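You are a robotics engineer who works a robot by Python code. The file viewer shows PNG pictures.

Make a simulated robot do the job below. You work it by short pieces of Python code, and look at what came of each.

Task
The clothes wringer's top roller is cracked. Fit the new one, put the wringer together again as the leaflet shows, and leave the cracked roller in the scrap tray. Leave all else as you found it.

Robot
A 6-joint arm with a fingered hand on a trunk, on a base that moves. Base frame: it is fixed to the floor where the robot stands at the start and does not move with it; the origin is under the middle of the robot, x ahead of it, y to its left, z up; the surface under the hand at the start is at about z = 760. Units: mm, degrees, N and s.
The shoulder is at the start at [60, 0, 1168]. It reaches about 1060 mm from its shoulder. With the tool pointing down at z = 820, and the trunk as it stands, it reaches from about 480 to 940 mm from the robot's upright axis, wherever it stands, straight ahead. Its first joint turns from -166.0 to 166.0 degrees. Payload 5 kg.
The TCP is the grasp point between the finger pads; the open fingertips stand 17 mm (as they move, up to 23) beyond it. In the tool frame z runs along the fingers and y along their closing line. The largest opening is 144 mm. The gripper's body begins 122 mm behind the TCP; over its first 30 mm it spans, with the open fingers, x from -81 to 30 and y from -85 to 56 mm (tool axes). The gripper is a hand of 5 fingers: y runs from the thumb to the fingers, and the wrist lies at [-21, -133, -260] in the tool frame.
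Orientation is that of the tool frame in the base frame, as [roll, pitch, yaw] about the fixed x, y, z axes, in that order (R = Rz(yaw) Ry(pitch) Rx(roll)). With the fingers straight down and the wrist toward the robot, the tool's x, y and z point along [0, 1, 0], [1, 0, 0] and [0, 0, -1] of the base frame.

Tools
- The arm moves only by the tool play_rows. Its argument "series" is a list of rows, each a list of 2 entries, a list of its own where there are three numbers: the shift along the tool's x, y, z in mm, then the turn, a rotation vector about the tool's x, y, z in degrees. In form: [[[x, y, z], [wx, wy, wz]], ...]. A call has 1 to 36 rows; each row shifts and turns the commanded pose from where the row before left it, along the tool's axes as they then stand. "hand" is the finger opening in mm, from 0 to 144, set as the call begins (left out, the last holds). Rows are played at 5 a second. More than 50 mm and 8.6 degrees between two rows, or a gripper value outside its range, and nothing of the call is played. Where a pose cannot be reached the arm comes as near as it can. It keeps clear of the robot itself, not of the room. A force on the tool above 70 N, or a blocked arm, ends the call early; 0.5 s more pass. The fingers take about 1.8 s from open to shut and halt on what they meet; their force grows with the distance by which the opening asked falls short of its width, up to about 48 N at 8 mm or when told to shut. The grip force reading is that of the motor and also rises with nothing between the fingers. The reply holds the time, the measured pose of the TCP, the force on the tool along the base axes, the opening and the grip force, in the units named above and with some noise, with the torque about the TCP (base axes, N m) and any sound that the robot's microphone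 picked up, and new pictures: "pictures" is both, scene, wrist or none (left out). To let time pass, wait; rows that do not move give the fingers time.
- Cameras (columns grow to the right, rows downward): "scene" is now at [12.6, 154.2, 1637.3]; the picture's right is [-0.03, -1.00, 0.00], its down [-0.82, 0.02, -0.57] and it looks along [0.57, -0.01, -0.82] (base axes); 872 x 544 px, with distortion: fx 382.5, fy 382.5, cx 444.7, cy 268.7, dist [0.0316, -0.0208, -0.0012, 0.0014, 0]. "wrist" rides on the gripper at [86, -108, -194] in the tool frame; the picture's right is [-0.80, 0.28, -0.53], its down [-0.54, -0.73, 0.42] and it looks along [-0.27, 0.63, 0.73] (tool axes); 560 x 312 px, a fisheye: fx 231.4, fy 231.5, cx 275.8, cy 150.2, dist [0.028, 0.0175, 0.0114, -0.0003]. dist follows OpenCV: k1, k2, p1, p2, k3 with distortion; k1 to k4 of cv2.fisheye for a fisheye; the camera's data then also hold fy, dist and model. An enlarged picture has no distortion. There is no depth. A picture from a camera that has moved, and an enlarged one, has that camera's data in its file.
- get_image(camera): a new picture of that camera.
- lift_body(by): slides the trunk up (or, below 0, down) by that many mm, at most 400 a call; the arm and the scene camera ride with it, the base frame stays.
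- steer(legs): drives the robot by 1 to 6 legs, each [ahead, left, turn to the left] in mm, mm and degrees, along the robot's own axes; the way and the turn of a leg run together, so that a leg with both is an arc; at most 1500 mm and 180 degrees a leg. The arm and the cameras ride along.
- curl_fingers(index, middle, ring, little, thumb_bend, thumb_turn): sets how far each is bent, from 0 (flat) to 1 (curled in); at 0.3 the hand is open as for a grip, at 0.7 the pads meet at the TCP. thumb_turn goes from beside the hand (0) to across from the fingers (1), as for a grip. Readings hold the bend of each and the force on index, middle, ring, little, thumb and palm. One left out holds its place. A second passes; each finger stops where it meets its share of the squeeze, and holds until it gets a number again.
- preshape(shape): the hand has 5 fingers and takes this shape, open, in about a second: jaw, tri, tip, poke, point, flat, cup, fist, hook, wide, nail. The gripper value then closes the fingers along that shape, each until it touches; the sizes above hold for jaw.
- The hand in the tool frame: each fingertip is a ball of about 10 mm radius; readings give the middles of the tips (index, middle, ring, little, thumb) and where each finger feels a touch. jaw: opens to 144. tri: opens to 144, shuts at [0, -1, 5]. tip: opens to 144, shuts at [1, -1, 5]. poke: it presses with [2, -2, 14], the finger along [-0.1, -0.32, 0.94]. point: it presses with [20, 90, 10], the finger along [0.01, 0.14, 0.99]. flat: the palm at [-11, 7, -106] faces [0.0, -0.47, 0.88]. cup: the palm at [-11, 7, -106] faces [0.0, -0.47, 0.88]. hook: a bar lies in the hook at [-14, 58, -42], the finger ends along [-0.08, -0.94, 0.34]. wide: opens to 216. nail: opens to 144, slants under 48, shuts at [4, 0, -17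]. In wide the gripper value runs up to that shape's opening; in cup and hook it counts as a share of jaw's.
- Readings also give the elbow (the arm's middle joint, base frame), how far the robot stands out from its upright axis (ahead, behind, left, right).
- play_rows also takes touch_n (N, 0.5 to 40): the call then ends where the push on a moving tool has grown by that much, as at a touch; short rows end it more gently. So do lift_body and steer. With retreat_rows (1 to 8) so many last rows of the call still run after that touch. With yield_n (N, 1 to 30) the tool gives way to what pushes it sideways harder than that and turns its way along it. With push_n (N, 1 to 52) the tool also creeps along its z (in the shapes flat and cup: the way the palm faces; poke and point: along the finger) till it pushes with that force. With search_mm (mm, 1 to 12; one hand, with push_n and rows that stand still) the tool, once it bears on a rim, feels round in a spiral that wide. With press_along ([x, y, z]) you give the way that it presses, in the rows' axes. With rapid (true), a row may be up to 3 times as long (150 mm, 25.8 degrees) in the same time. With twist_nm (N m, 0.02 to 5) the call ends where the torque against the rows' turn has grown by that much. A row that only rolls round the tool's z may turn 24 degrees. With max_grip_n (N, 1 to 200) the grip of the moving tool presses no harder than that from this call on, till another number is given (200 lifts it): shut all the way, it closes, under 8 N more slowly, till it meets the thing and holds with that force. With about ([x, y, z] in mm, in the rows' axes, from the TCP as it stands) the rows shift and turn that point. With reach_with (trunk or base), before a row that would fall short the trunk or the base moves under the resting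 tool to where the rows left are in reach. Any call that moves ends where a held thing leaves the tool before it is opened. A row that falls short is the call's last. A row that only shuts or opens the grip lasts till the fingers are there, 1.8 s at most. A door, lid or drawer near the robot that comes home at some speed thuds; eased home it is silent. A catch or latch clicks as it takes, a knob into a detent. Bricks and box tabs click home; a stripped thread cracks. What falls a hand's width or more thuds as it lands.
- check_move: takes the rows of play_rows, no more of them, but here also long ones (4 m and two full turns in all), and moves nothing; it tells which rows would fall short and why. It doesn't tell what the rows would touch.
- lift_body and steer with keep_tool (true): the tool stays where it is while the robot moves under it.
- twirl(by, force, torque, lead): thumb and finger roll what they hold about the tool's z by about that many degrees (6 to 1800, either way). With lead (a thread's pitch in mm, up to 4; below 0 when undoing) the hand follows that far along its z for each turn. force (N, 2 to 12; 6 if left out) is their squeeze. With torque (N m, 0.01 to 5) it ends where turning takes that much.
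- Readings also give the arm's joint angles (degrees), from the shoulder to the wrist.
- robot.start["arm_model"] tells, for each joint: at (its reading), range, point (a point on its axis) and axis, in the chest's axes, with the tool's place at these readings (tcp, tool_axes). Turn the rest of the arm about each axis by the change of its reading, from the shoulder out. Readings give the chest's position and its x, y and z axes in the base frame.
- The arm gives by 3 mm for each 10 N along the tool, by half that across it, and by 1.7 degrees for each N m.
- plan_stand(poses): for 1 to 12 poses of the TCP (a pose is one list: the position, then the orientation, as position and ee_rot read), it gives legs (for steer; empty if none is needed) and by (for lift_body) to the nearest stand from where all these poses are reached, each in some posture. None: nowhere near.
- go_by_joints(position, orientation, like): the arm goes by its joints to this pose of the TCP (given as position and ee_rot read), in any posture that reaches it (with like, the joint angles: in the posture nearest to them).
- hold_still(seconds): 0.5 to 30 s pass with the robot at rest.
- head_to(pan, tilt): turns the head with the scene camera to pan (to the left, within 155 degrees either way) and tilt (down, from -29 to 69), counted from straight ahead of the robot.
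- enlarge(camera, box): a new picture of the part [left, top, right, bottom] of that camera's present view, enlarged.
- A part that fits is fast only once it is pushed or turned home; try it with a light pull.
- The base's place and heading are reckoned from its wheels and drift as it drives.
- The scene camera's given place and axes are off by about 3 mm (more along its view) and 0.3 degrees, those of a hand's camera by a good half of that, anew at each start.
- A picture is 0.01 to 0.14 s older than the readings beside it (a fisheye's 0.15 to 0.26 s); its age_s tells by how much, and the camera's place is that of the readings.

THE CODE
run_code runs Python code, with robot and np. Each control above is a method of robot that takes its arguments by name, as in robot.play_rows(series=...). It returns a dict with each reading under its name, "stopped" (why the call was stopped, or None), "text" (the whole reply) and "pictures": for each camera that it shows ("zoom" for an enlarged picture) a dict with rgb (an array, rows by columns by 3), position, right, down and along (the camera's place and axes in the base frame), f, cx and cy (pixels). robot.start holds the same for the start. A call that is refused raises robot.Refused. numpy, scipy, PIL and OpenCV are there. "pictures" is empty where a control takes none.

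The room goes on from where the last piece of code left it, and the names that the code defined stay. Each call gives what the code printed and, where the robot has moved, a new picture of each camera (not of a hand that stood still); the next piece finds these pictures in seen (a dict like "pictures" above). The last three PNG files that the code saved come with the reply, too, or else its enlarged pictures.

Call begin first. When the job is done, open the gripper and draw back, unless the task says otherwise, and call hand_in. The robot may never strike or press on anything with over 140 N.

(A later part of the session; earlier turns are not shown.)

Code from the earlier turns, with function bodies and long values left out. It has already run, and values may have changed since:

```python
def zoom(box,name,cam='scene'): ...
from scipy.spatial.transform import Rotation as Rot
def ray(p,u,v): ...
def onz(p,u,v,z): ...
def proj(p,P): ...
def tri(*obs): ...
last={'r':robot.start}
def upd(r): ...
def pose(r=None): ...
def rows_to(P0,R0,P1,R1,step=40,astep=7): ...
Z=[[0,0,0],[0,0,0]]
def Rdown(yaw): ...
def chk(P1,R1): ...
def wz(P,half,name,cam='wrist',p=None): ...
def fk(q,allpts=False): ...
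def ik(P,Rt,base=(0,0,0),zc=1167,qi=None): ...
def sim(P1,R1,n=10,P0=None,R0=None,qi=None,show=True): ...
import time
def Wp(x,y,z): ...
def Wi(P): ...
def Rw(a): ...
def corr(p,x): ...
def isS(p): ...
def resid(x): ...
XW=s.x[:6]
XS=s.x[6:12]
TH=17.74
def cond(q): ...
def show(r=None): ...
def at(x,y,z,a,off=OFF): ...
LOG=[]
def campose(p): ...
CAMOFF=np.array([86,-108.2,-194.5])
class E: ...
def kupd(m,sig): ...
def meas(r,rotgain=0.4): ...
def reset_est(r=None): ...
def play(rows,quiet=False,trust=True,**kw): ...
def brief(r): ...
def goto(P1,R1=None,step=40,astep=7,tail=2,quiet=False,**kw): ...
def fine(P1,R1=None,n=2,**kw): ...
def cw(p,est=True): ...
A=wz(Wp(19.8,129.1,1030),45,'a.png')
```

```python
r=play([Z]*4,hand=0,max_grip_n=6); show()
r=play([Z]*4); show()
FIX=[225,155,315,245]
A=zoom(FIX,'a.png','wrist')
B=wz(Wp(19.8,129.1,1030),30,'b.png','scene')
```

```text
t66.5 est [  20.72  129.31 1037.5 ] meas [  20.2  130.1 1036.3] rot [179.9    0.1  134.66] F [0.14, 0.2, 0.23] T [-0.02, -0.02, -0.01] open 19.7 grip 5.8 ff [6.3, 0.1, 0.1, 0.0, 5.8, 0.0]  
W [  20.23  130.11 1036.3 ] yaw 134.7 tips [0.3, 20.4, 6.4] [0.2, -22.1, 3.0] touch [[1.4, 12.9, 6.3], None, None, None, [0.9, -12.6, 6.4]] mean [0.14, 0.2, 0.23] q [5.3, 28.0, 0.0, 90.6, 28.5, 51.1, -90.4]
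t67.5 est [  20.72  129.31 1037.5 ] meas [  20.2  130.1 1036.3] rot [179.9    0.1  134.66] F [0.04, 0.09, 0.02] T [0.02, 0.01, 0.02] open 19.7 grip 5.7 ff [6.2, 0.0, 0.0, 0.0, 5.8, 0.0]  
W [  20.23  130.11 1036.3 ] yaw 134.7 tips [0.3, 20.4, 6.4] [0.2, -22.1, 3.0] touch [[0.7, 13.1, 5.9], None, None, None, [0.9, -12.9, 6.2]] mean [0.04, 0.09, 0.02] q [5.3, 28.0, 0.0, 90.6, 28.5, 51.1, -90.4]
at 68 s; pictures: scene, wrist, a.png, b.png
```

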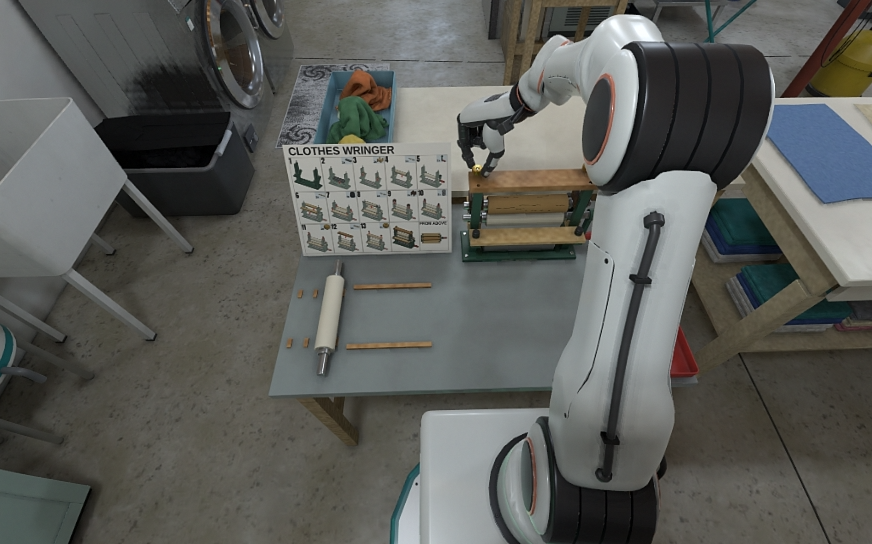

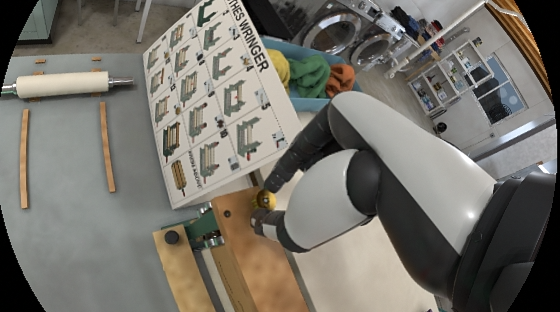

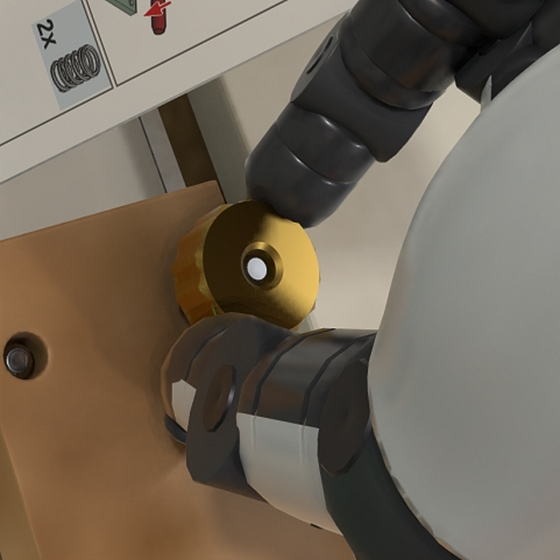

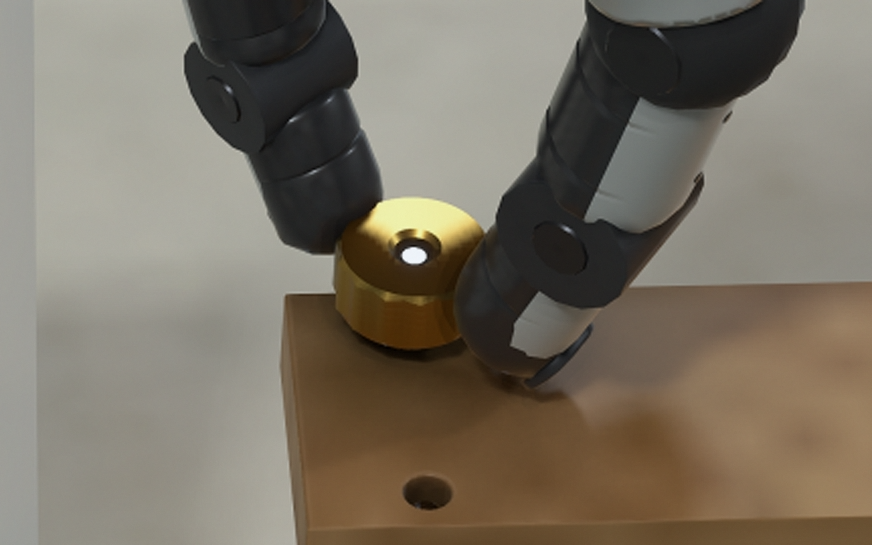

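```python
NL0=A
r=upd(robot.twirl(by=-360,force=8,lead=-1.0))
print(r['text'])
A=zoom(FIX,'a.png','wrist')
B=wz(Wp(19.8,129.1,1030),30,'b.png','scene')
```

```text
time: 83.3
position: [778.5, 264.8, 1049.9]
ee_rot: [179.6, 0.2, -157.1]
wrist_force: [-0.5, 0.7, -0.4]
wrist_torque: [-0.02, 0.02, 0.0]
opening: 13.2
grip_force: 8.1
shape: tip
bend: [0.71, 1.0, 1.0, 1.0, 0.68, 1.0]
finger forces: [0.0, 0.1, 0.1, 0.1, 0.1, 0.0]
fingertips: [[1.5, 10.8, 3.1], [-11.8, -3.0, -83.3], [-35.1, -5.8, -92.1], [-53.6, -7.3, -99.6], [0.4, -9.1, 1.4]]
joint angles: [6.4, 47.2, 0.0, 57.9, 4.9, 102.3, -140.5]
elbow: [452.2, 70.8, 1379.0]
trunk travel left (down, up): [-577.0, 13.0]
robot x, y, heading: [107.4, 0.8, 17.4]
stands out: [818.0, 319.0, 319.0, 319.0]
chest position: [112.1, -1.1, 1167.2]
chest axes: [[0.9545, 0.2983, -0.0017], [-0.2983, 0.9545, -0.0003], [0.0015, 0.0008, 1.0]]
head pan, tilt: [-1.5, 55.1]
fingers rolled: -110.0
strokes: 2
stopped: the grip shut on nothing
at 84 s; pictures: scene, wrist, a.png, b.png
```

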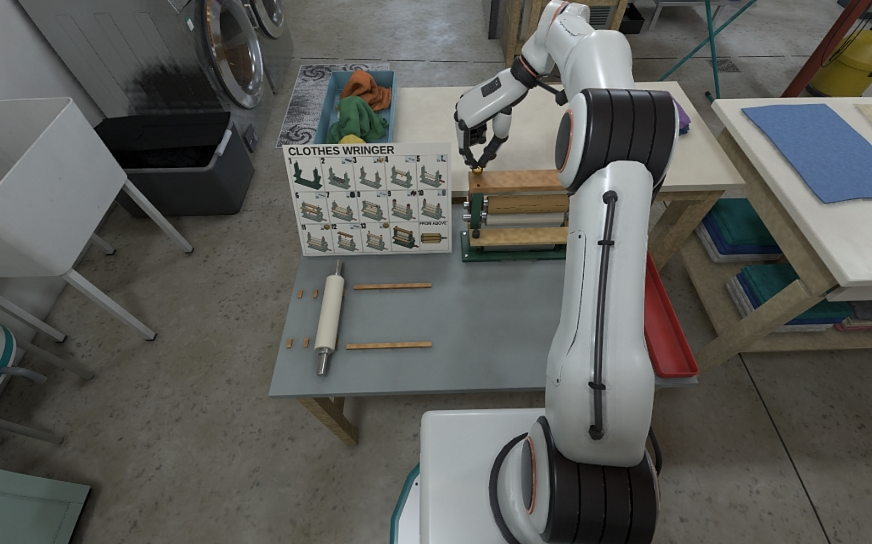

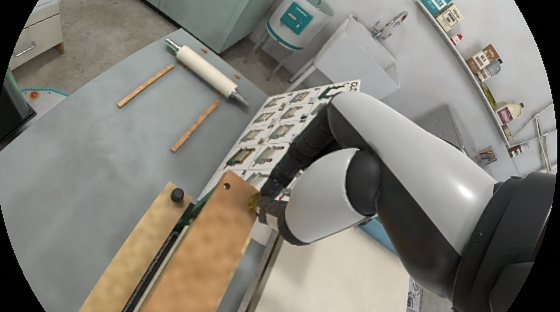

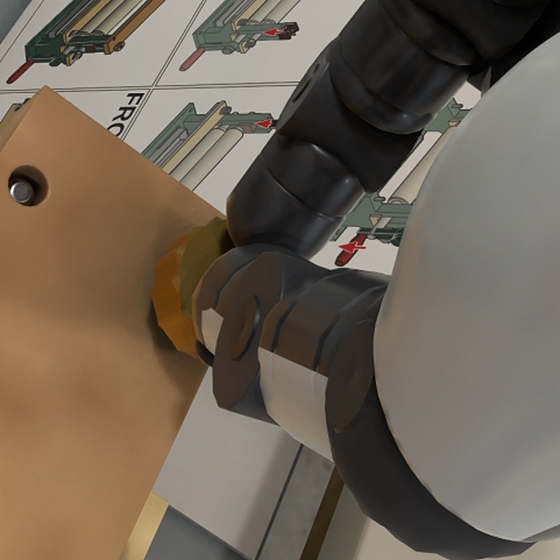

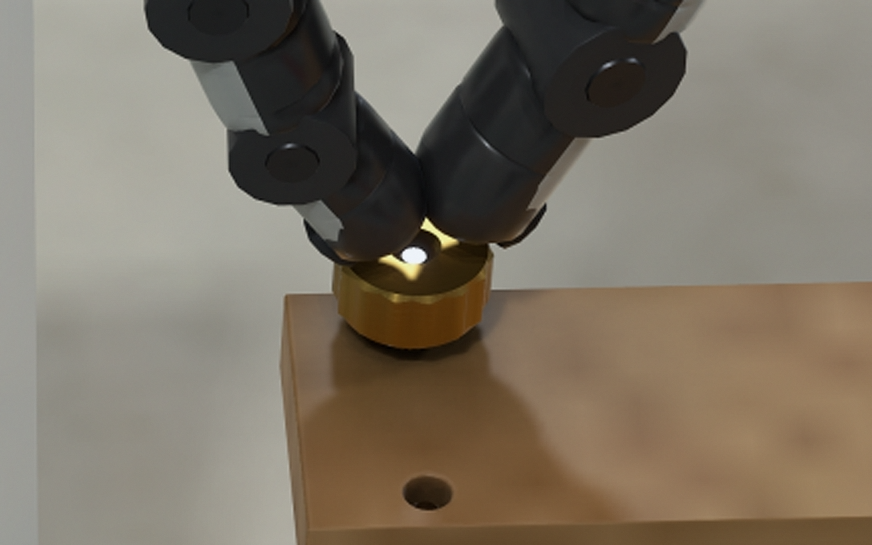

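```python
reset_est()
r=goto(E.P+[0,0,8],hand=46)
r=fine(*at(19.8,129.1,1058,100),n=2)
r=fine(*at(19.8,129.1,1045,100),n=1)
r=goto(*at(19.8,129.1,1036.0,100),step=2,touch_n=2); show()
r=play([Z]*4,hand=0,max_grip_n=12); show()
A0=zoom(FIX,'a.png','wrist')
B0=wz(Wp(19.8,129.1,1030),30,'b.png','scene')
```

```text
t84.6 est [  19.24  127.99 1056.93] meas [  19.9  128.4 1056.5] rot [ 179.6     0.2  -174.84] F [0.17, -0.26, 0.16] T [0.03, 0.02, 0.0] open 46.4 grip 0.0 ff [0.1, 0.0, 0.1, 0.0, 0.1, 0.1]  
t88.8 est [  20.44  128.96 1058.15] meas [  20.5  128.7 1058.7] rot [179.8    0.   100.06] F [0.03, -0.01, -0.06] T [0.01, 0.0, 0.0] open 46.7 grip 0.1 ff [0.0, 0.0, 0.0, 0.1, 0.0, 0.0]  
t90.0 est [  20.38  129.04 1045.26] meas [  18.7  129.7 1045.3] rot [-179.7    -0.2    99.96] F [0.01, -0.03, -0.26] T [-0.01, 0.0, -0.01] open 46.7 grip 0.1 ff [0.0, 0.0, 0.1, 0.0, 0.0, 0.0]  
t91.6 est [  20.76  129.11 1035.83] meas [  21.7  130.  1035.5] rot [180.     0.4  100.06] F [-0.51, 0.09, -0.3] T [0.01, -0.01, 0.03] open 46.7 grip 0.0 ff [0.0, 0.1, 0.0, 0.0, 0.0, 0.0]  
W [  21.65  129.96 1035.5 ] yaw 100.1 tips [0.0, 33.4, 5.4] [0.5, -34.3, 4.2] touch None mean [-0.51, 0.09, -0.3] q [-1.3, 20.9, 0.0, 101.7, 8.1, 24.6, -27.1]
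t94.3 est [  20.86  129.28 1035.75] meas [  21.8  129.7 1035.6] rot [179.9    0.4   99.96] F [0.17, -0.25, 0.28] T [-0.04, -0.03, 0.0] open 21.0 grip 10.8 ff [9.4, 0.0, 0.0, 0.0, 9.3, 0.0]  
W [  21.78  129.71 1035.6 ] yaw 100.0 tips [0.7, 19.6, 4.4] [-0.1, -23.7, 3.9] touch [[2.1, 12.1, 4.9], None, None, None, [-0.4, -14.0, 3.7]] mean [0.17, -0.25, 0.28] q [-1.3, 20.9, 0.0, 101.6, 8.0, 24.7, -27.0]
at 94 s; pictures: scene, wrist, a.png, b.png
```

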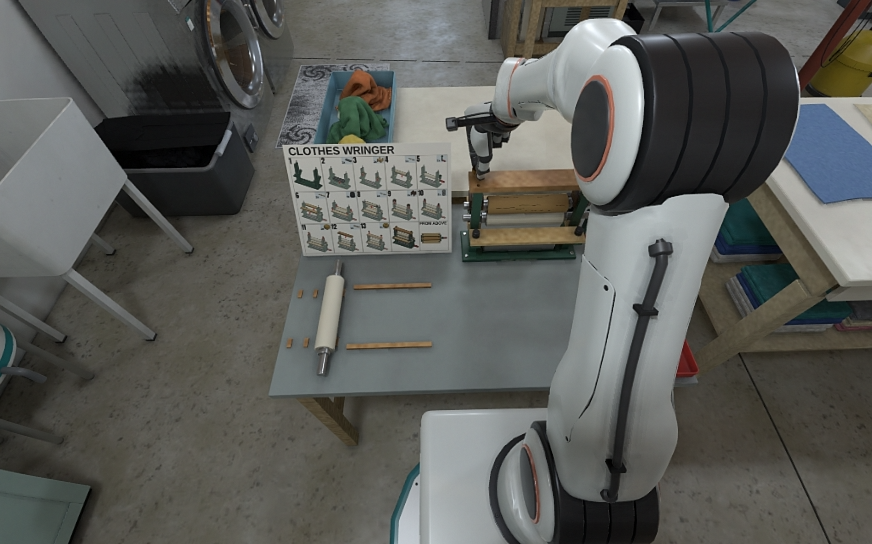

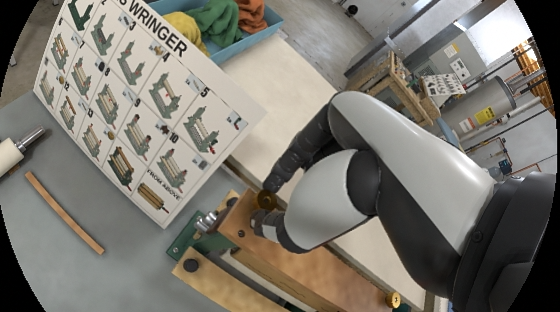

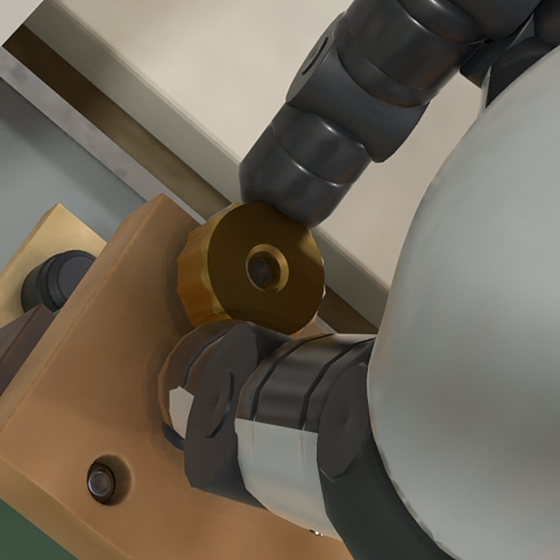

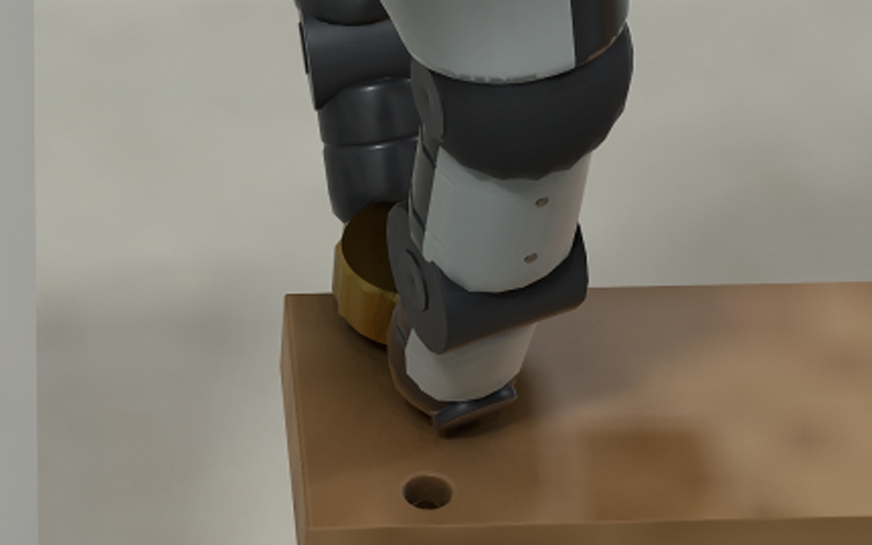

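```python
def turn_rows(deg,n,off=(0.8,-0.8,0),dz=0):
    off=np.array(off,float); w=deg/n
    s_=off-Rot.from_euler('z',w,degrees=True).apply(off); s_[2]=dz/n
    return [[list(map(float,s_)),[0,0,float(w)]]]*n
for i in range(4):
    r=play(turn_rows(-10,2)+[Z]*3,trust=False); show()
A=zoom(FIX,'a.png','wrist')
B=wz(Wp(19.8,129.1,1030),30,'b.png','scene')
```

```text
t95.5 est [  20.95  129.45 1035.75] meas [  21.7  129.9 1035.7] rot [-179.9     0.4   109.86] F [0.5, -1.44, -0.04] T [-0.04, 0.0, -0.03] open 20.9 grip 11.7 ff [10.3, 0.1, 0.0, 0.0, 10.5, 0.0]  
W [  21.75  129.93 1035.7 ] yaw 109.9 tips [1.0, 18.7, 5.9] [-0.1, -23.7, 3.9] touch [[1.4, 12.7, 6.6], None, None, None, [1.2, -14.7, 4.0]] mean [0.5, -1.44, -0.04] q [0.9, 22.3, 0.0, 99.6, 21.6, 30.0, -51.8]
t96.6 est [  21.02  129.64 1035.75] meas [  22.1  130.3 1035.7] rot [-180.      0.2   119.86] F [0.65, -1.62, -0.12] T [0.03, -0.04, 0.0] open 21.1 grip 12.1 ff [9.9, 0.1, 0.0, 0.0, 10.9, 0.0]  
W [  22.06  130.25 1035.7 ] yaw 119.9 tips [1.0, 18.7, 5.9] [-0.1, -23.7, 3.9] touch [[1.7, 11.3, 5.9], None, None, None, [1.3, -13.8, 4.0]] mean [0.65, -1.62, -0.12] q [2.9, 24.2, 0.0, 96.7, 28.0, 37.4, -70.2]
t97.7 est [  21.06  129.83 1035.75] meas [  20.8  129.1 1035.2] rot [-179.8    -0.1   129.96] F [0.32, -1.53, 0.05] T [0.0, 0.01, -0.03] open 21.1 grip 11.9 ff [10.0, 0.1, 0.1, 0.0, 10.9, 0.1]  
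W [  20.84  129.07 1035.2 ] yaw 130.0 tips [1.0, 18.7, 5.9] [-0.1, -23.7, 3.9] touch [[1.8, 11.3, 5.6], None, None, None, [1.1, -14.8, 3.6]] mean [0.32, -1.53, 0.05] q [4.6, 27.1, 0.0, 92.4, 28.8, 46.8, -84.4]
t98.8 est [  21.06  130.03 1035.75] meas [  20.9  129.2 1035.1] rot [-179.8     0.2   140.06] F [0.1, -0.72, 0.01] T [0.04, -0.04, -0.01] open 21.1 grip 11.9 ff [10.4, 0.0, 0.0, 0.0, 10.6, 0.0]  
W [  20.87  129.16 1035.1 ] yaw 140.1 tips [1.0, 18.7, 5.9] [1.1, -22.7, 3.4] touch [[1.7, 12.2, 5.3], None, None, None, [0.7, -14.0, 3.9]] mean [0.1, -0.72, 0.01] q [5.7, 30.0, 0.0, 88.0, 27.4, 55.6, -96.1]
at 99 s; pictures: scene, wrist, a.png, b.png
```

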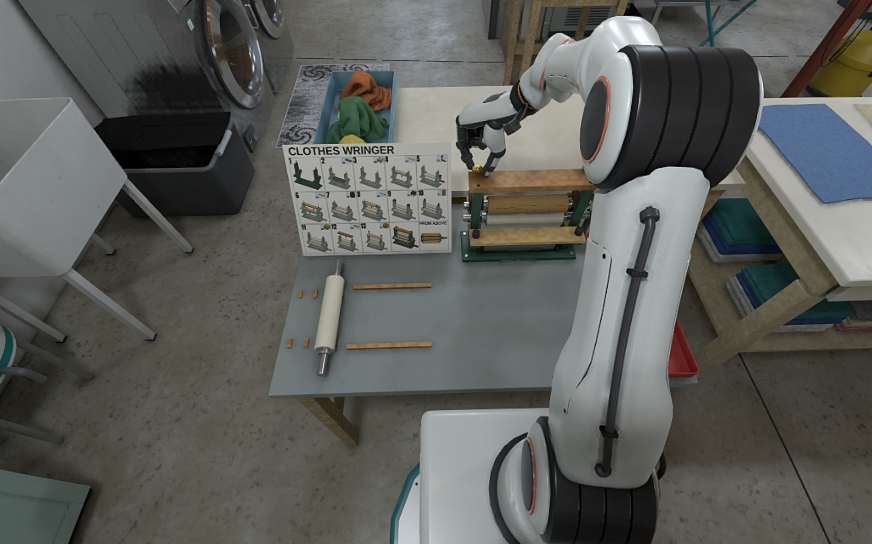

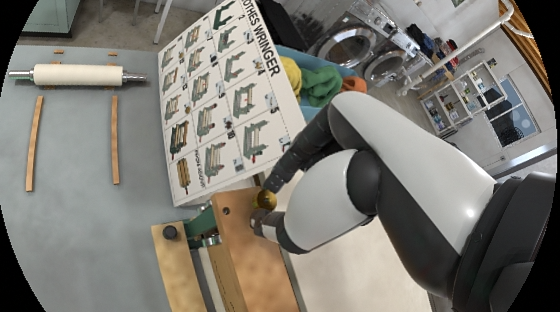

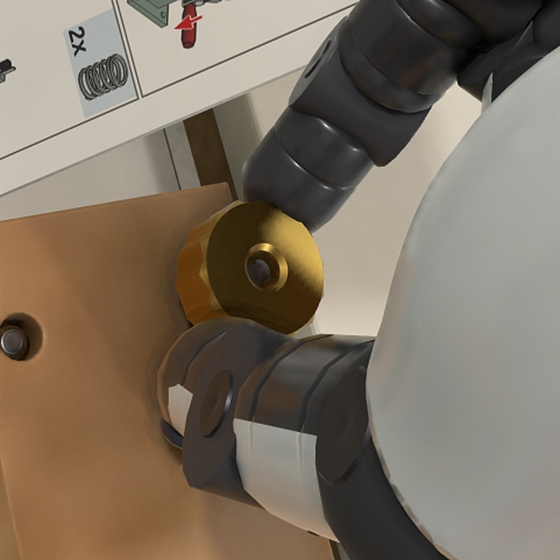

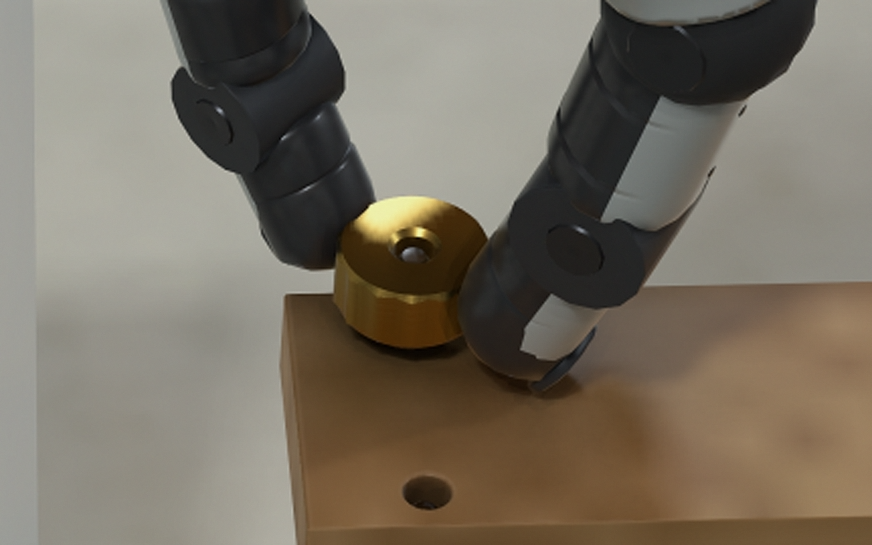

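```python
r=upd(robot.twirl(by=-360,force=6,lead=-1.0))
print(r['text'])
A=zoom(FIX,'a.png','wrist')
B=wz(Wp(19.8,129.1,1030),30,'b.png','scene')
```

```text
time: 169.7
position: [778.9, 267.0, 1038.1]
ee_rot: [-179.8, 0.6, -153.7]
wrist_force: [-1.2, 0.3, 0.1]
mean force: [-0.25, 0.24, -0.21]
wrist_torque: [-0.03, -0.01, 0.01]
opening: 29.1
grip_force: 0.2
shape: tip
bend: [0.6, 0.93, 0.95, 0.96, 0.61, 1.0]
finger forces: [0.1, 0.0, 0.0, 0.0, 0.0, 0.0]
fingertips: [[-0.4, 25.3, 5.6], [-12.8, -5.5, -68.3], [-35.3, -10.2, -77.9], [-52.1, -10.6, -88.9], [0.2, -25.7, 4.2]]
joint angles: [5.8, 48.8, 0.0, 56.5, 3.2, 103.7, -143.8]
elbow: [454.9, 75.3, 1368.8]
trunk travel left (down, up): [-577.0, 13.0]
robot x, y, heading: [107.4, 0.8, 17.4]
stands out: [824.0, 319.0, 319.0, 319.0]
chest position: [112.1, -1.0, 1167.2]
chest axes: [[0.9545, 0.2983, -0.0017], [-0.2983, 0.9545, -0.0003], [0.0015, 0.0008, 1.0]]
head pan, tilt: [-1.5, 55.1]
fingers rolled: -346.0
strokes: 7
at 170 s; pictures: scene, wrist, a.png, b.png
```

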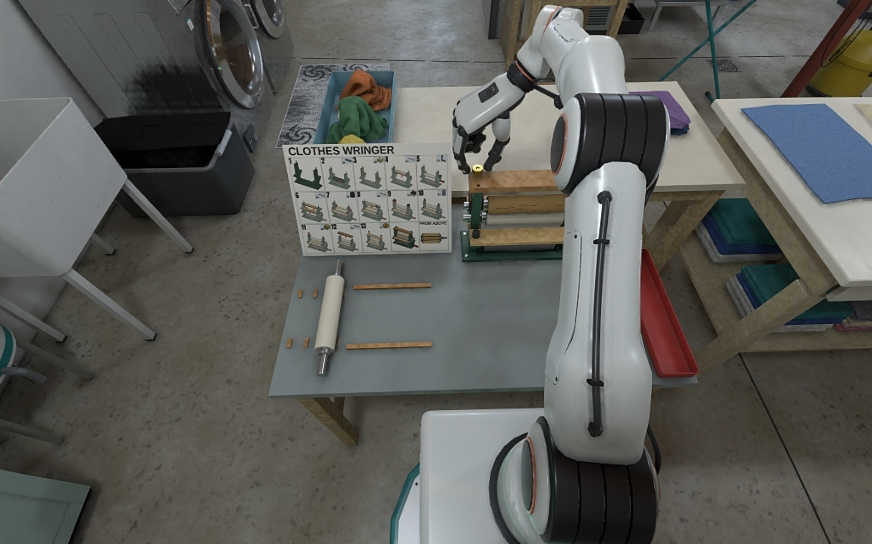

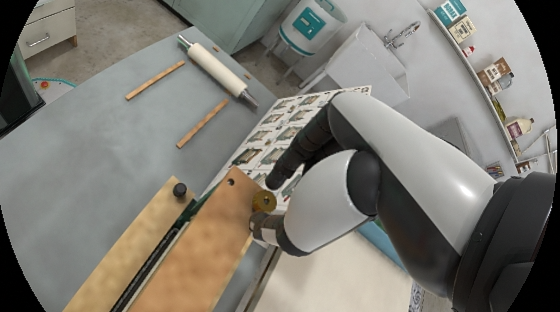

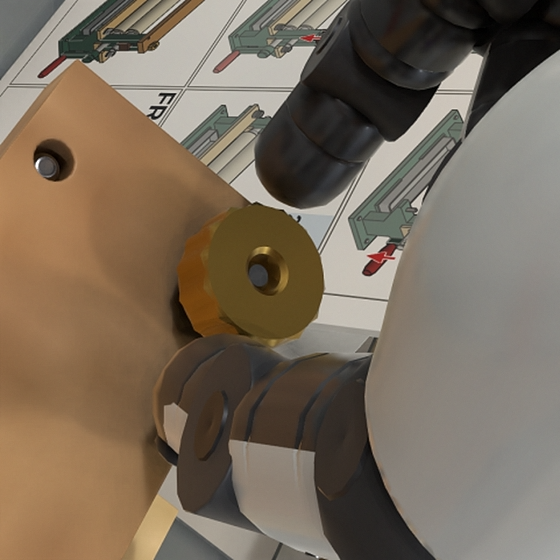

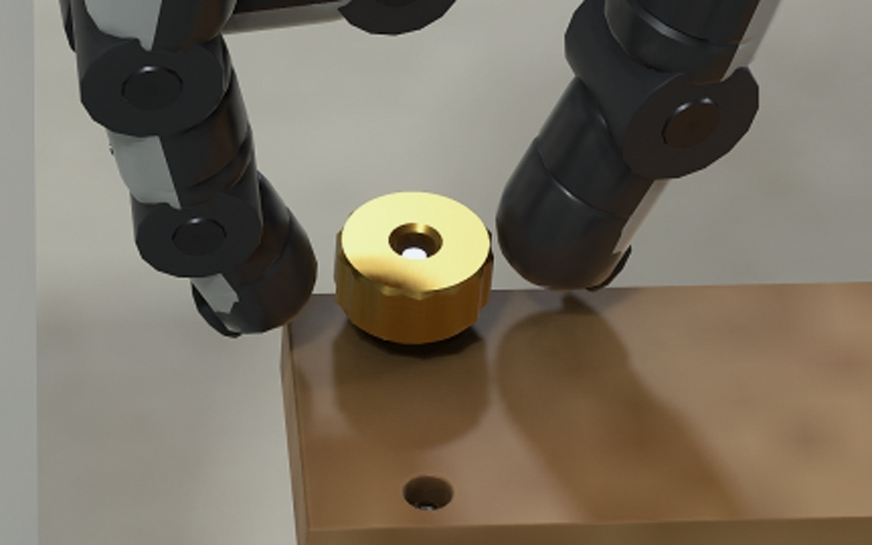

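```python
reset_est()
def yawW(): return (E.R.as_euler('xyz',degrees=True)[2]-TH+90)%360-90
def swing(nx,ny,z1,a1,astep=8.4,tail=2,**kw):
    # turn about the vertical through (nx,ny), ending at heading a1 and height z1
    a0=yawW(); z0=E.P[2]; n=int(max(1,np.ceil(abs(a1-a0)/astep)))
    P,R=E.P,E.R; rows=[]
    for i in range(1,n+1):
        P1,R1=at(nx,ny,z0+(z1-z0)*i/n,a0+(a1-a0)*i/n)
        rows+=rows_to(P,R,P1,R1,50,8.6); P,R=P1,R1
    return play(rows+[Z]*tail,quiet=True,**kw)
def unscrew(nx,ny,z,a0,a1,nmax):
    for k in range(nmax):
        t0=time.time()
        r=swing(nx,ny,z,a0,hand=38)
        if r['stopped']: brief(r); return z,'stop'
        r=play([Z]*3,hand=0,max_grip_n=9,quiet=True,pictures='none')
        tc=r.get('touch'); op=r['opening']
        if r['stopped'] or op<16: brief(r); return z,'nogrip'
        z+=(a1-a0)/360
        r=swing(nx,ny,z,a1,tail=3,trust=False,pictures='none'); F0=np.array(r['mean force']);T0=r['wrist_torque']
        if r['stopped']: brief(r); return z,'stop'
        r=play([[[0,0,-1.5],[0,0,0]]]+[Z]*4,quiet=True,trust=False,pictures='none'); F1=np.array(r['mean force'])
        print(k,'z',round(z,2),'open',op,'touch',tc[0],tc[4],'F',F0,'Tz',T0[2],'pull',round(F1[2]-F0[2],2),round(F1[2],2),'wall',round(time.time()-t0,1),'t',r['time'])
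        if F1[2]>-1.2: return z,'free?'
        r=play([[[0,0,1.5],[0,0,0]]]+[Z]*1,quiet=True,trust=False,pictures='none')
        r=play([Z],hand=38,quiet=True,trust=False,pictures='none')
    return z,'more'
r=play([Z],hand=38)
r=fine(*at(19.5,129.3,1040,168),n=1)
r=fine(*at(19.5,129.3,1037.0,168),n=1)
zL,st=unscrew(19.5,129.3,1037.0,35,165,3);print(st)
A=zoom(FIX,'a.png','wrist')
B=wz(Wp(19.8,129.1,1030),30,'b.png','scene')
```

```text
t170.3 est [  20.61  129.98 1038.1 ] meas [  20.6  130.  1038.1] rot [-179.8     0.6  -171.44] F [0.15, -0.15, 0.7] T [0.03, -0.03, 0.0] open 37.8 grip 0.0 ff [0.1, 0.0, 0.1, 0.0, 0.0, 0.1]  
t171.6 est [  19.26  129.65 1039.85] meas [  18.6  130.2 1040.2] rot [-179.9     0.1  -191.64] F [0.47, 0.2, -0.22] T [0.03, 0.02, -0.01] open 37.6 grip 0.1 ff [0.0, 0.0, 0.1, 0.1, 0.0, 0.0]  
t172.5 est [  20.04  129.92 1037.27] meas [  18.8  130.2 1036.7] rot [-180.      0.1  -192.04] F [-0.09, 0.26, 0.1] T [-0.02, -0.02, 0.0] open 37.6 grip 0.0 ff [0.0, 0.1, 0.0, 0.1, 0.1, 0.0]  
0 z 1037.36 open 20.8 touch [-1.6, 12.4, 6.2] [1.1, -14.2, 3.3] F [-1.62  0.98 -0.01] Tz 0.0 pull -1.74 -1.75 wall 13.9 t 183.7
1 z 1037.72 open 17.7 touch [0.2, 10.9, 5.9] [0.1, -13.1, 3.1] F [-3.15  1.7   0.16] Tz -0.02 pull -1.52 -1.36 wall 12.9 t 196.7
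2 z 1038.08 open 18.5 touch [1.7, 10.2, 6.3] [0.7, -13.7, 3.5] F [-0.71  2.21 -2.16] Tz -0.05 pull -1.78 -3.94 wall 11.9 t 209.7
more
at 212 s; pictures: scene, wrist, a.png, b.png
```

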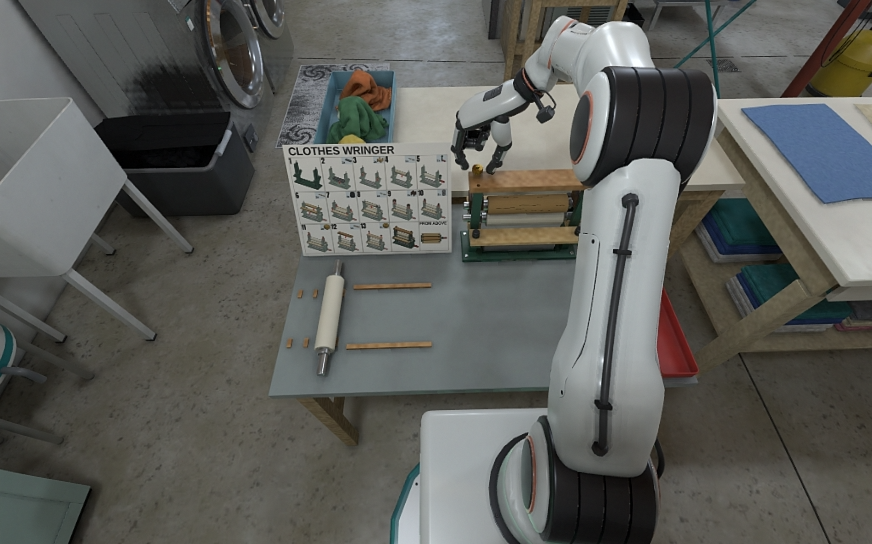

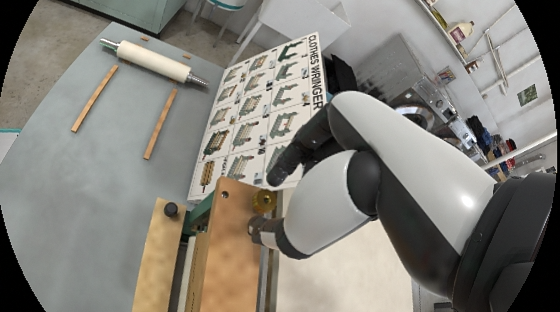

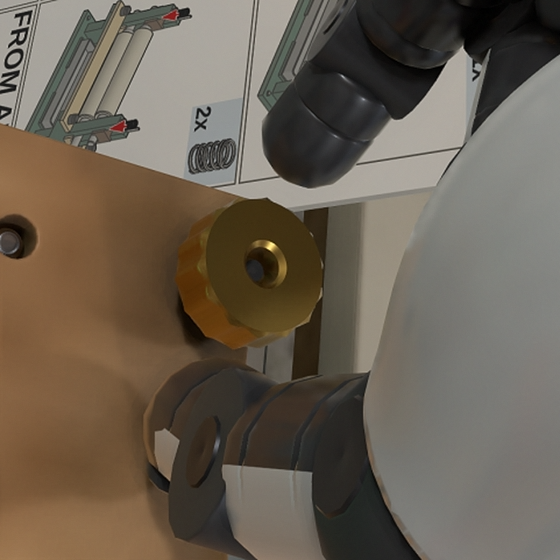

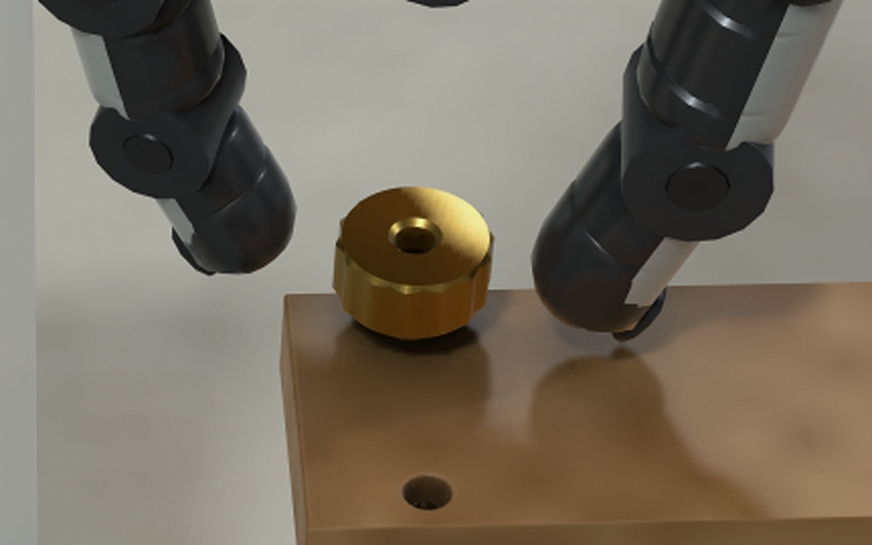

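```python
def unscrew(nx,ny,top,a0,a1,nmax,zmin=1036.3):
    for k in range(nmax):
        z=max(zmin,top-1.0)
        r=swing(nx,ny,z,a0,hand=38)
        if r['stopped']: brief(r); return top,'stop'
        r=play([Z]*2,hand=0,max_grip_n=9,quiet=True,pictures='none')
        tc=r.get('touch'); op=r['opening']
        if r['stopped'] or op<15: brief(r); return top,'nogrip'
        z+=(a1-a0)/360; top+=(a1-a0)/360
        r=swing(nx,ny,z,a1,tail=3,trust=False,pictures='none'); F0=np.array(r['mean force']);T0=r['wrist_torque']
        if r['stopped']: brief(r); return top,'stop'
        r=play([[[0,0,-2.0],[0,0,0]]]+[Z]*4,quiet=True,trust=False,pictures='none'); F1=np.array(r['mean force'])
        print(k,'top',round(top,2),'open',op,'touch',tc[0],tc[4],'F',F0,'Tz',T0[2],'pull',round(F1[2]-F0[2],2),round(F1[2],2),'t',r['time'])
        if F1[2]>-1.2 and F1[2]-F0[2]>-1.2: return top,'free?'
        r=play([[[0,0,2.0],[0,0,0]]]+[Z]*1,quiet=True,trust=False,pictures='none')
        r=play([Z],hand=38,quiet=True,trust=False,pictures='none')
    return top,'more'
topL,st=unscrew(19.5,129.3,1036.6,35,165,8);print(st)
A=zoom(FIX,'a.png','wrist')
B=wz(Wp(19.8,129.1,1030),30,'b.png','scene')
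```

```text
0 top 1036.96 open 21.3 touch [2.4, 10.9, 4.7] [-1.6, -13.6, 3.9] F [-0.95  1.69  3.82] Tz -0.06 pull -3.14 0.68 t 222.3
1 top 1037.32 open 21.6 touch [2.6, 12.5, 6.9] [-0.8, -13.4, 4.1] F [-0.72  2.35 -1.42] Tz -0.01 pull -2.19 -3.61 t 235.4
2 top 1037.68 open 17.7 touch [2.7, 10.9, 5.9] [-0.4, -14.6, 4.6] F [0.3  4.28 0.02] Tz 0.0 pull -2.52 -2.5 t 248.6
3 top 1038.04 open 23.3 touch [2.9, 10.3, 5.6] [0.1, -13.9, 4.0] F [1.54 2.74 0.33] Tz -0.05 pull -2.09 -1.76 t 261.7
4 top 1038.41 open 20.4 touch [3.2, 11.5, 6.2] [0.4, -14.7, 4.2] F [-1.29  0.73  0.07] Tz 0.03 pull -0.63 -0.56 t 275.4
free?
at 275 s; pictures: scene, wrist, a.png, b.png
```

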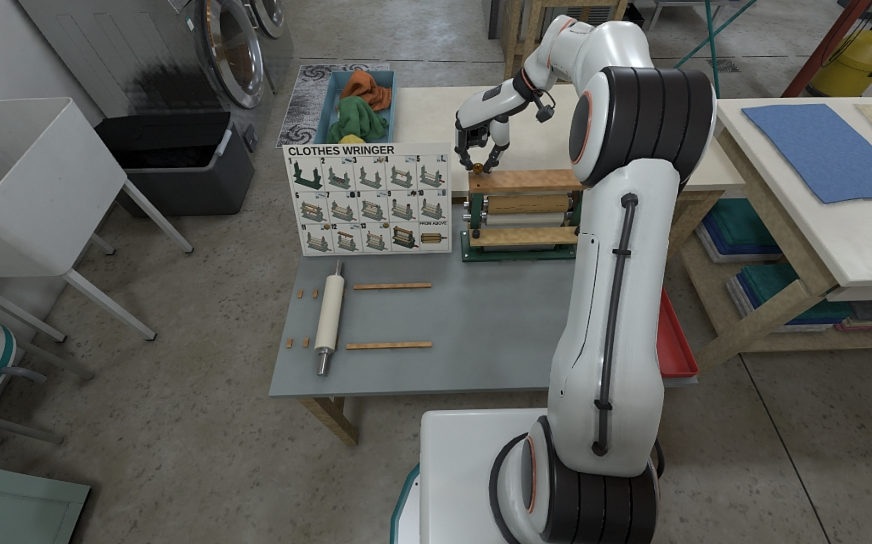

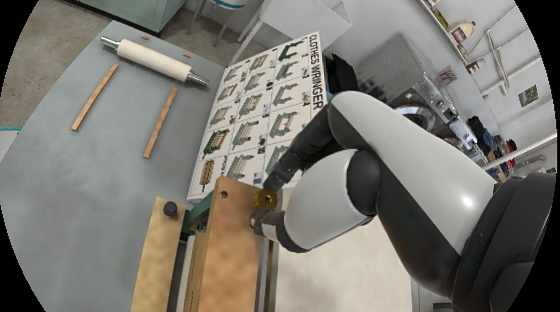

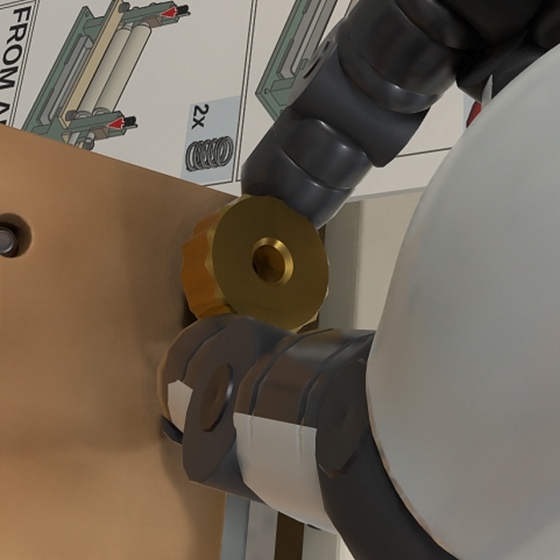

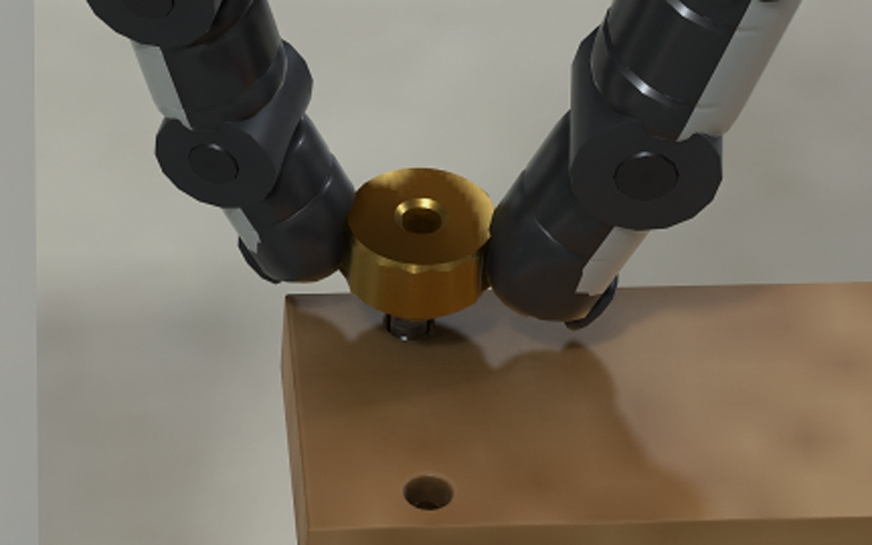

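```python
NLfree=(A,E.P.copy(),E.R)
for i in range(4):
    r=play([[[0,0,-1.5],[0,0,0]]]*2+[Z]*3,touch_n=4,trust=False)
    if r['stopped']: break
A=zoom(FIX,'a.png','wrist')
B=wz(Wp(19.8,129.1,1030),30,'b.png','scene')
```

```text
t276.6 est [  20.19  129.94 1042.41] meas [  21.   130.5 1042. ] rot [-179.9     0.   -194.74] F [0.18, 1.57, -0.73] T [0.01, 0.0, 0.02] open 19.0 grip 8.8 ff [8.1, 0.0, 0.0, 0.0, 6.5, 0.0]  
t277.8 est [  20.19  129.94 1045.41] meas [  21.1  130.1 1045.1] rot [-179.9     0.   -194.74] F [0.13, 1.28, -1.08] T [0.1, 0.0, -0.01] open 19.2 grip 8.6 ff [8.8, 0.1, 0.1, 0.1, 7.1, 0.1]  
t279.0 est [  20.19  129.94 1048.41] meas [  21.3  129.3 1048.3] rot [-179.9     0.   -194.74] F [0.27, -0.22, -0.58] T [0.02, 0.01, 0.03] open 19.4 grip 9.3 ff [7.8, 0.0, 0.1, 0.0, 7.8, 0.0]  
t280.2 est [  20.19  129.94 1051.41] meas [  21.4  129.2 1051.3] rot [-179.9     0.   -194.74] F [0.08, -0.45, -0.22] T [0.0, -0.01, -0.02] open 19.1 grip 8.8 ff [8.0, 0.0, 0.1, 0.0, 7.8, 0.0]
at 280 s; pictures: scene, wrist, a.png, b.png
```

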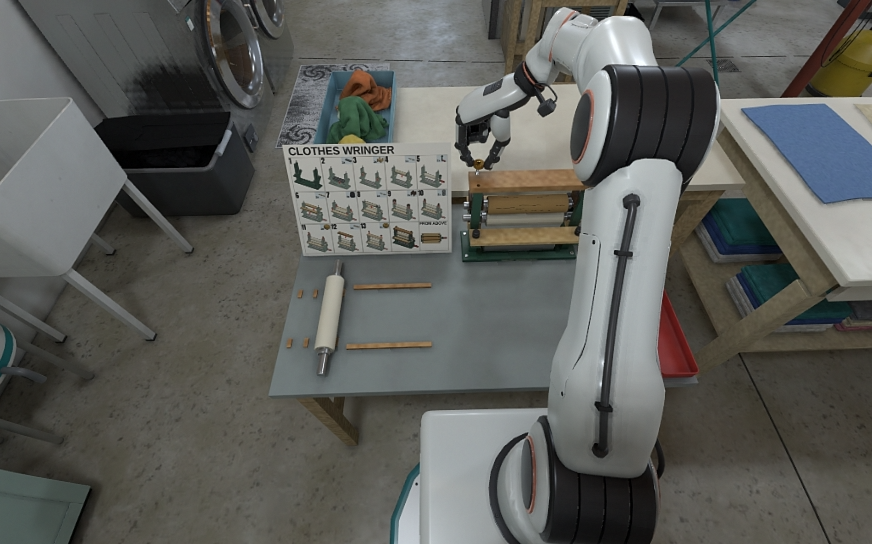

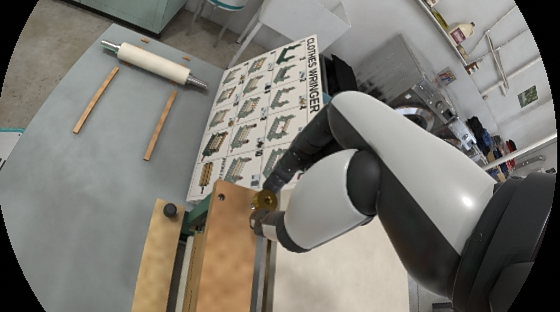

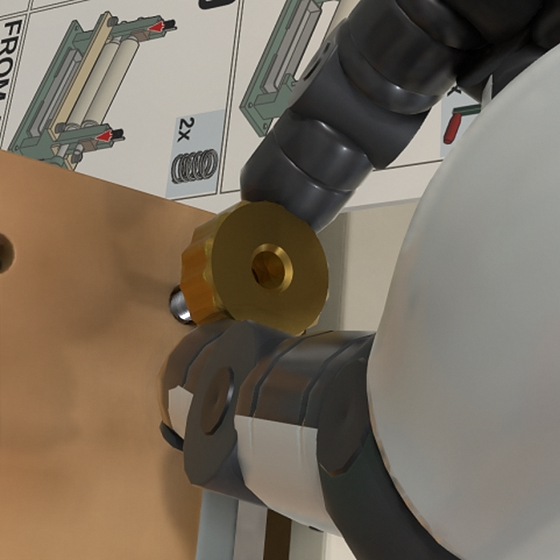

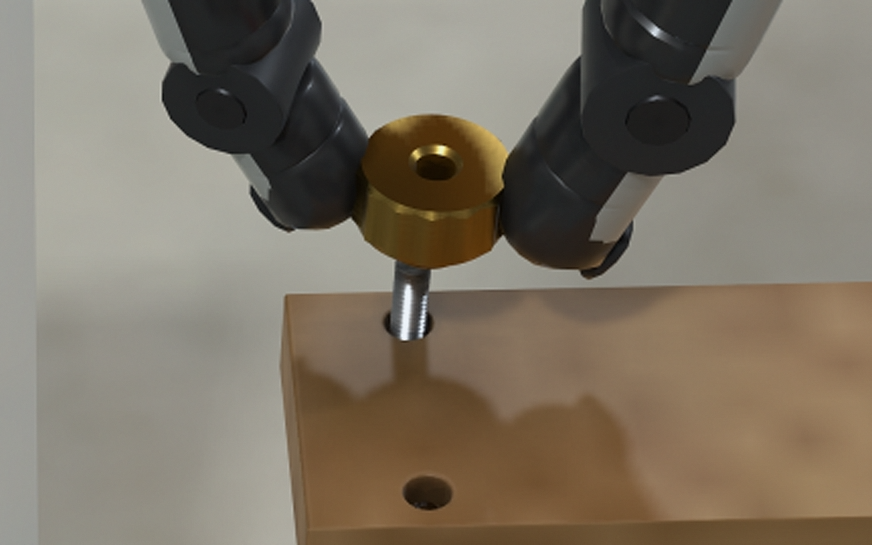

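```python
r=goto(E.P+[0,0,25],step=10)
Sx=cw(robot.get_image(camera='scene')['pictures']['scene'])
for n,(u,v,z) in dict(tFL=(269,394,760),tFR=(698,383,760),tray1=(615,251,785),tray2=(650,249,785),tray3=(698,372,785),tray4=(662,377,785),s1=(353,287,768),s2=(431,284,768),s3=(346,346,768),s4=(432,343,768),r1=(340,262,785),r2=(321,373,785),lf1=(302,256,760),lf2=(451,253,760),b1=(462,262,760),b2=(576,259,760),c1=(301,293,765),c2=(315,293,765),c3=(290,343,765),c4=(306,342,765)).items():
    print(n,Wi(onz(Sx,u,v,z)).round(0))
q=sim(Wp(-130,129,1076),Rw(160),n=3)
q=sim(Wp(-160,130,790),Rw(150),n=6,P0=Wp(-130,129,1076),R0=Rw(160),qi=q)
```

```text
t281.5 est [  20.88  129.86 1076.22] meas [  21.2  128.9 1076. ] rot [-179.9     0.   -194.74] F [-0.43, -0.49, -0.18] T [0.0, 0.02, -0.01] open 19.1 grip 8.6 ff [7.9, 0.0, 0.0, 0.1, 7.9, 0.1]  
tFL [-400.  615.  760.]
tFR [-407. -355.  760.]
tray1 [ -46. -262.  785.]
tray2 [ -43. -359.  785.]
tray3 [-390. -348.  785.]
tray4 [-399. -265.  785.]
s1 [-127.  454.  768.]
s2 [-125.  247.  768.]
s3 [-294.  454.  768.]
s4 [-294.  247.  768.]
r1 [-56. 493. 785.]
r2 [-365.  498.  785.]
lf1 [-13. 611. 760.]
lf2 [-17. 189. 760.]
b1 [-50. 159. 760.]
b2 [ -51. -161.  760.]
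c1 [-139.  590.  765.]
c2 [-140.  553.  765.]
c3 [-280.  591.  765.]
c4 [-279.  552.  765.]
[[   8.   29.   84.   18.   79. -120.    0.]
 [   8.   20.   96.   21.   75. -121.    0.]
 [   9.   12.  107.   23.   71. -121.    0.]]
[[   9.   15.  112.   28.   64. -123.    0.]
 [   9.   18.  115.   35.   58. -126.    0.]
 [   9.   22.  118.   42.   52. -131.    0.]
 [   9.   27.  120.   51.   47. -137.    0.]
 [   9.   33.  120.   60.   43. -145.    0.]
 [   9.   39.  120.   70.   41. -154.    0.]]
at 282 s; pictures: scene, wrist
```

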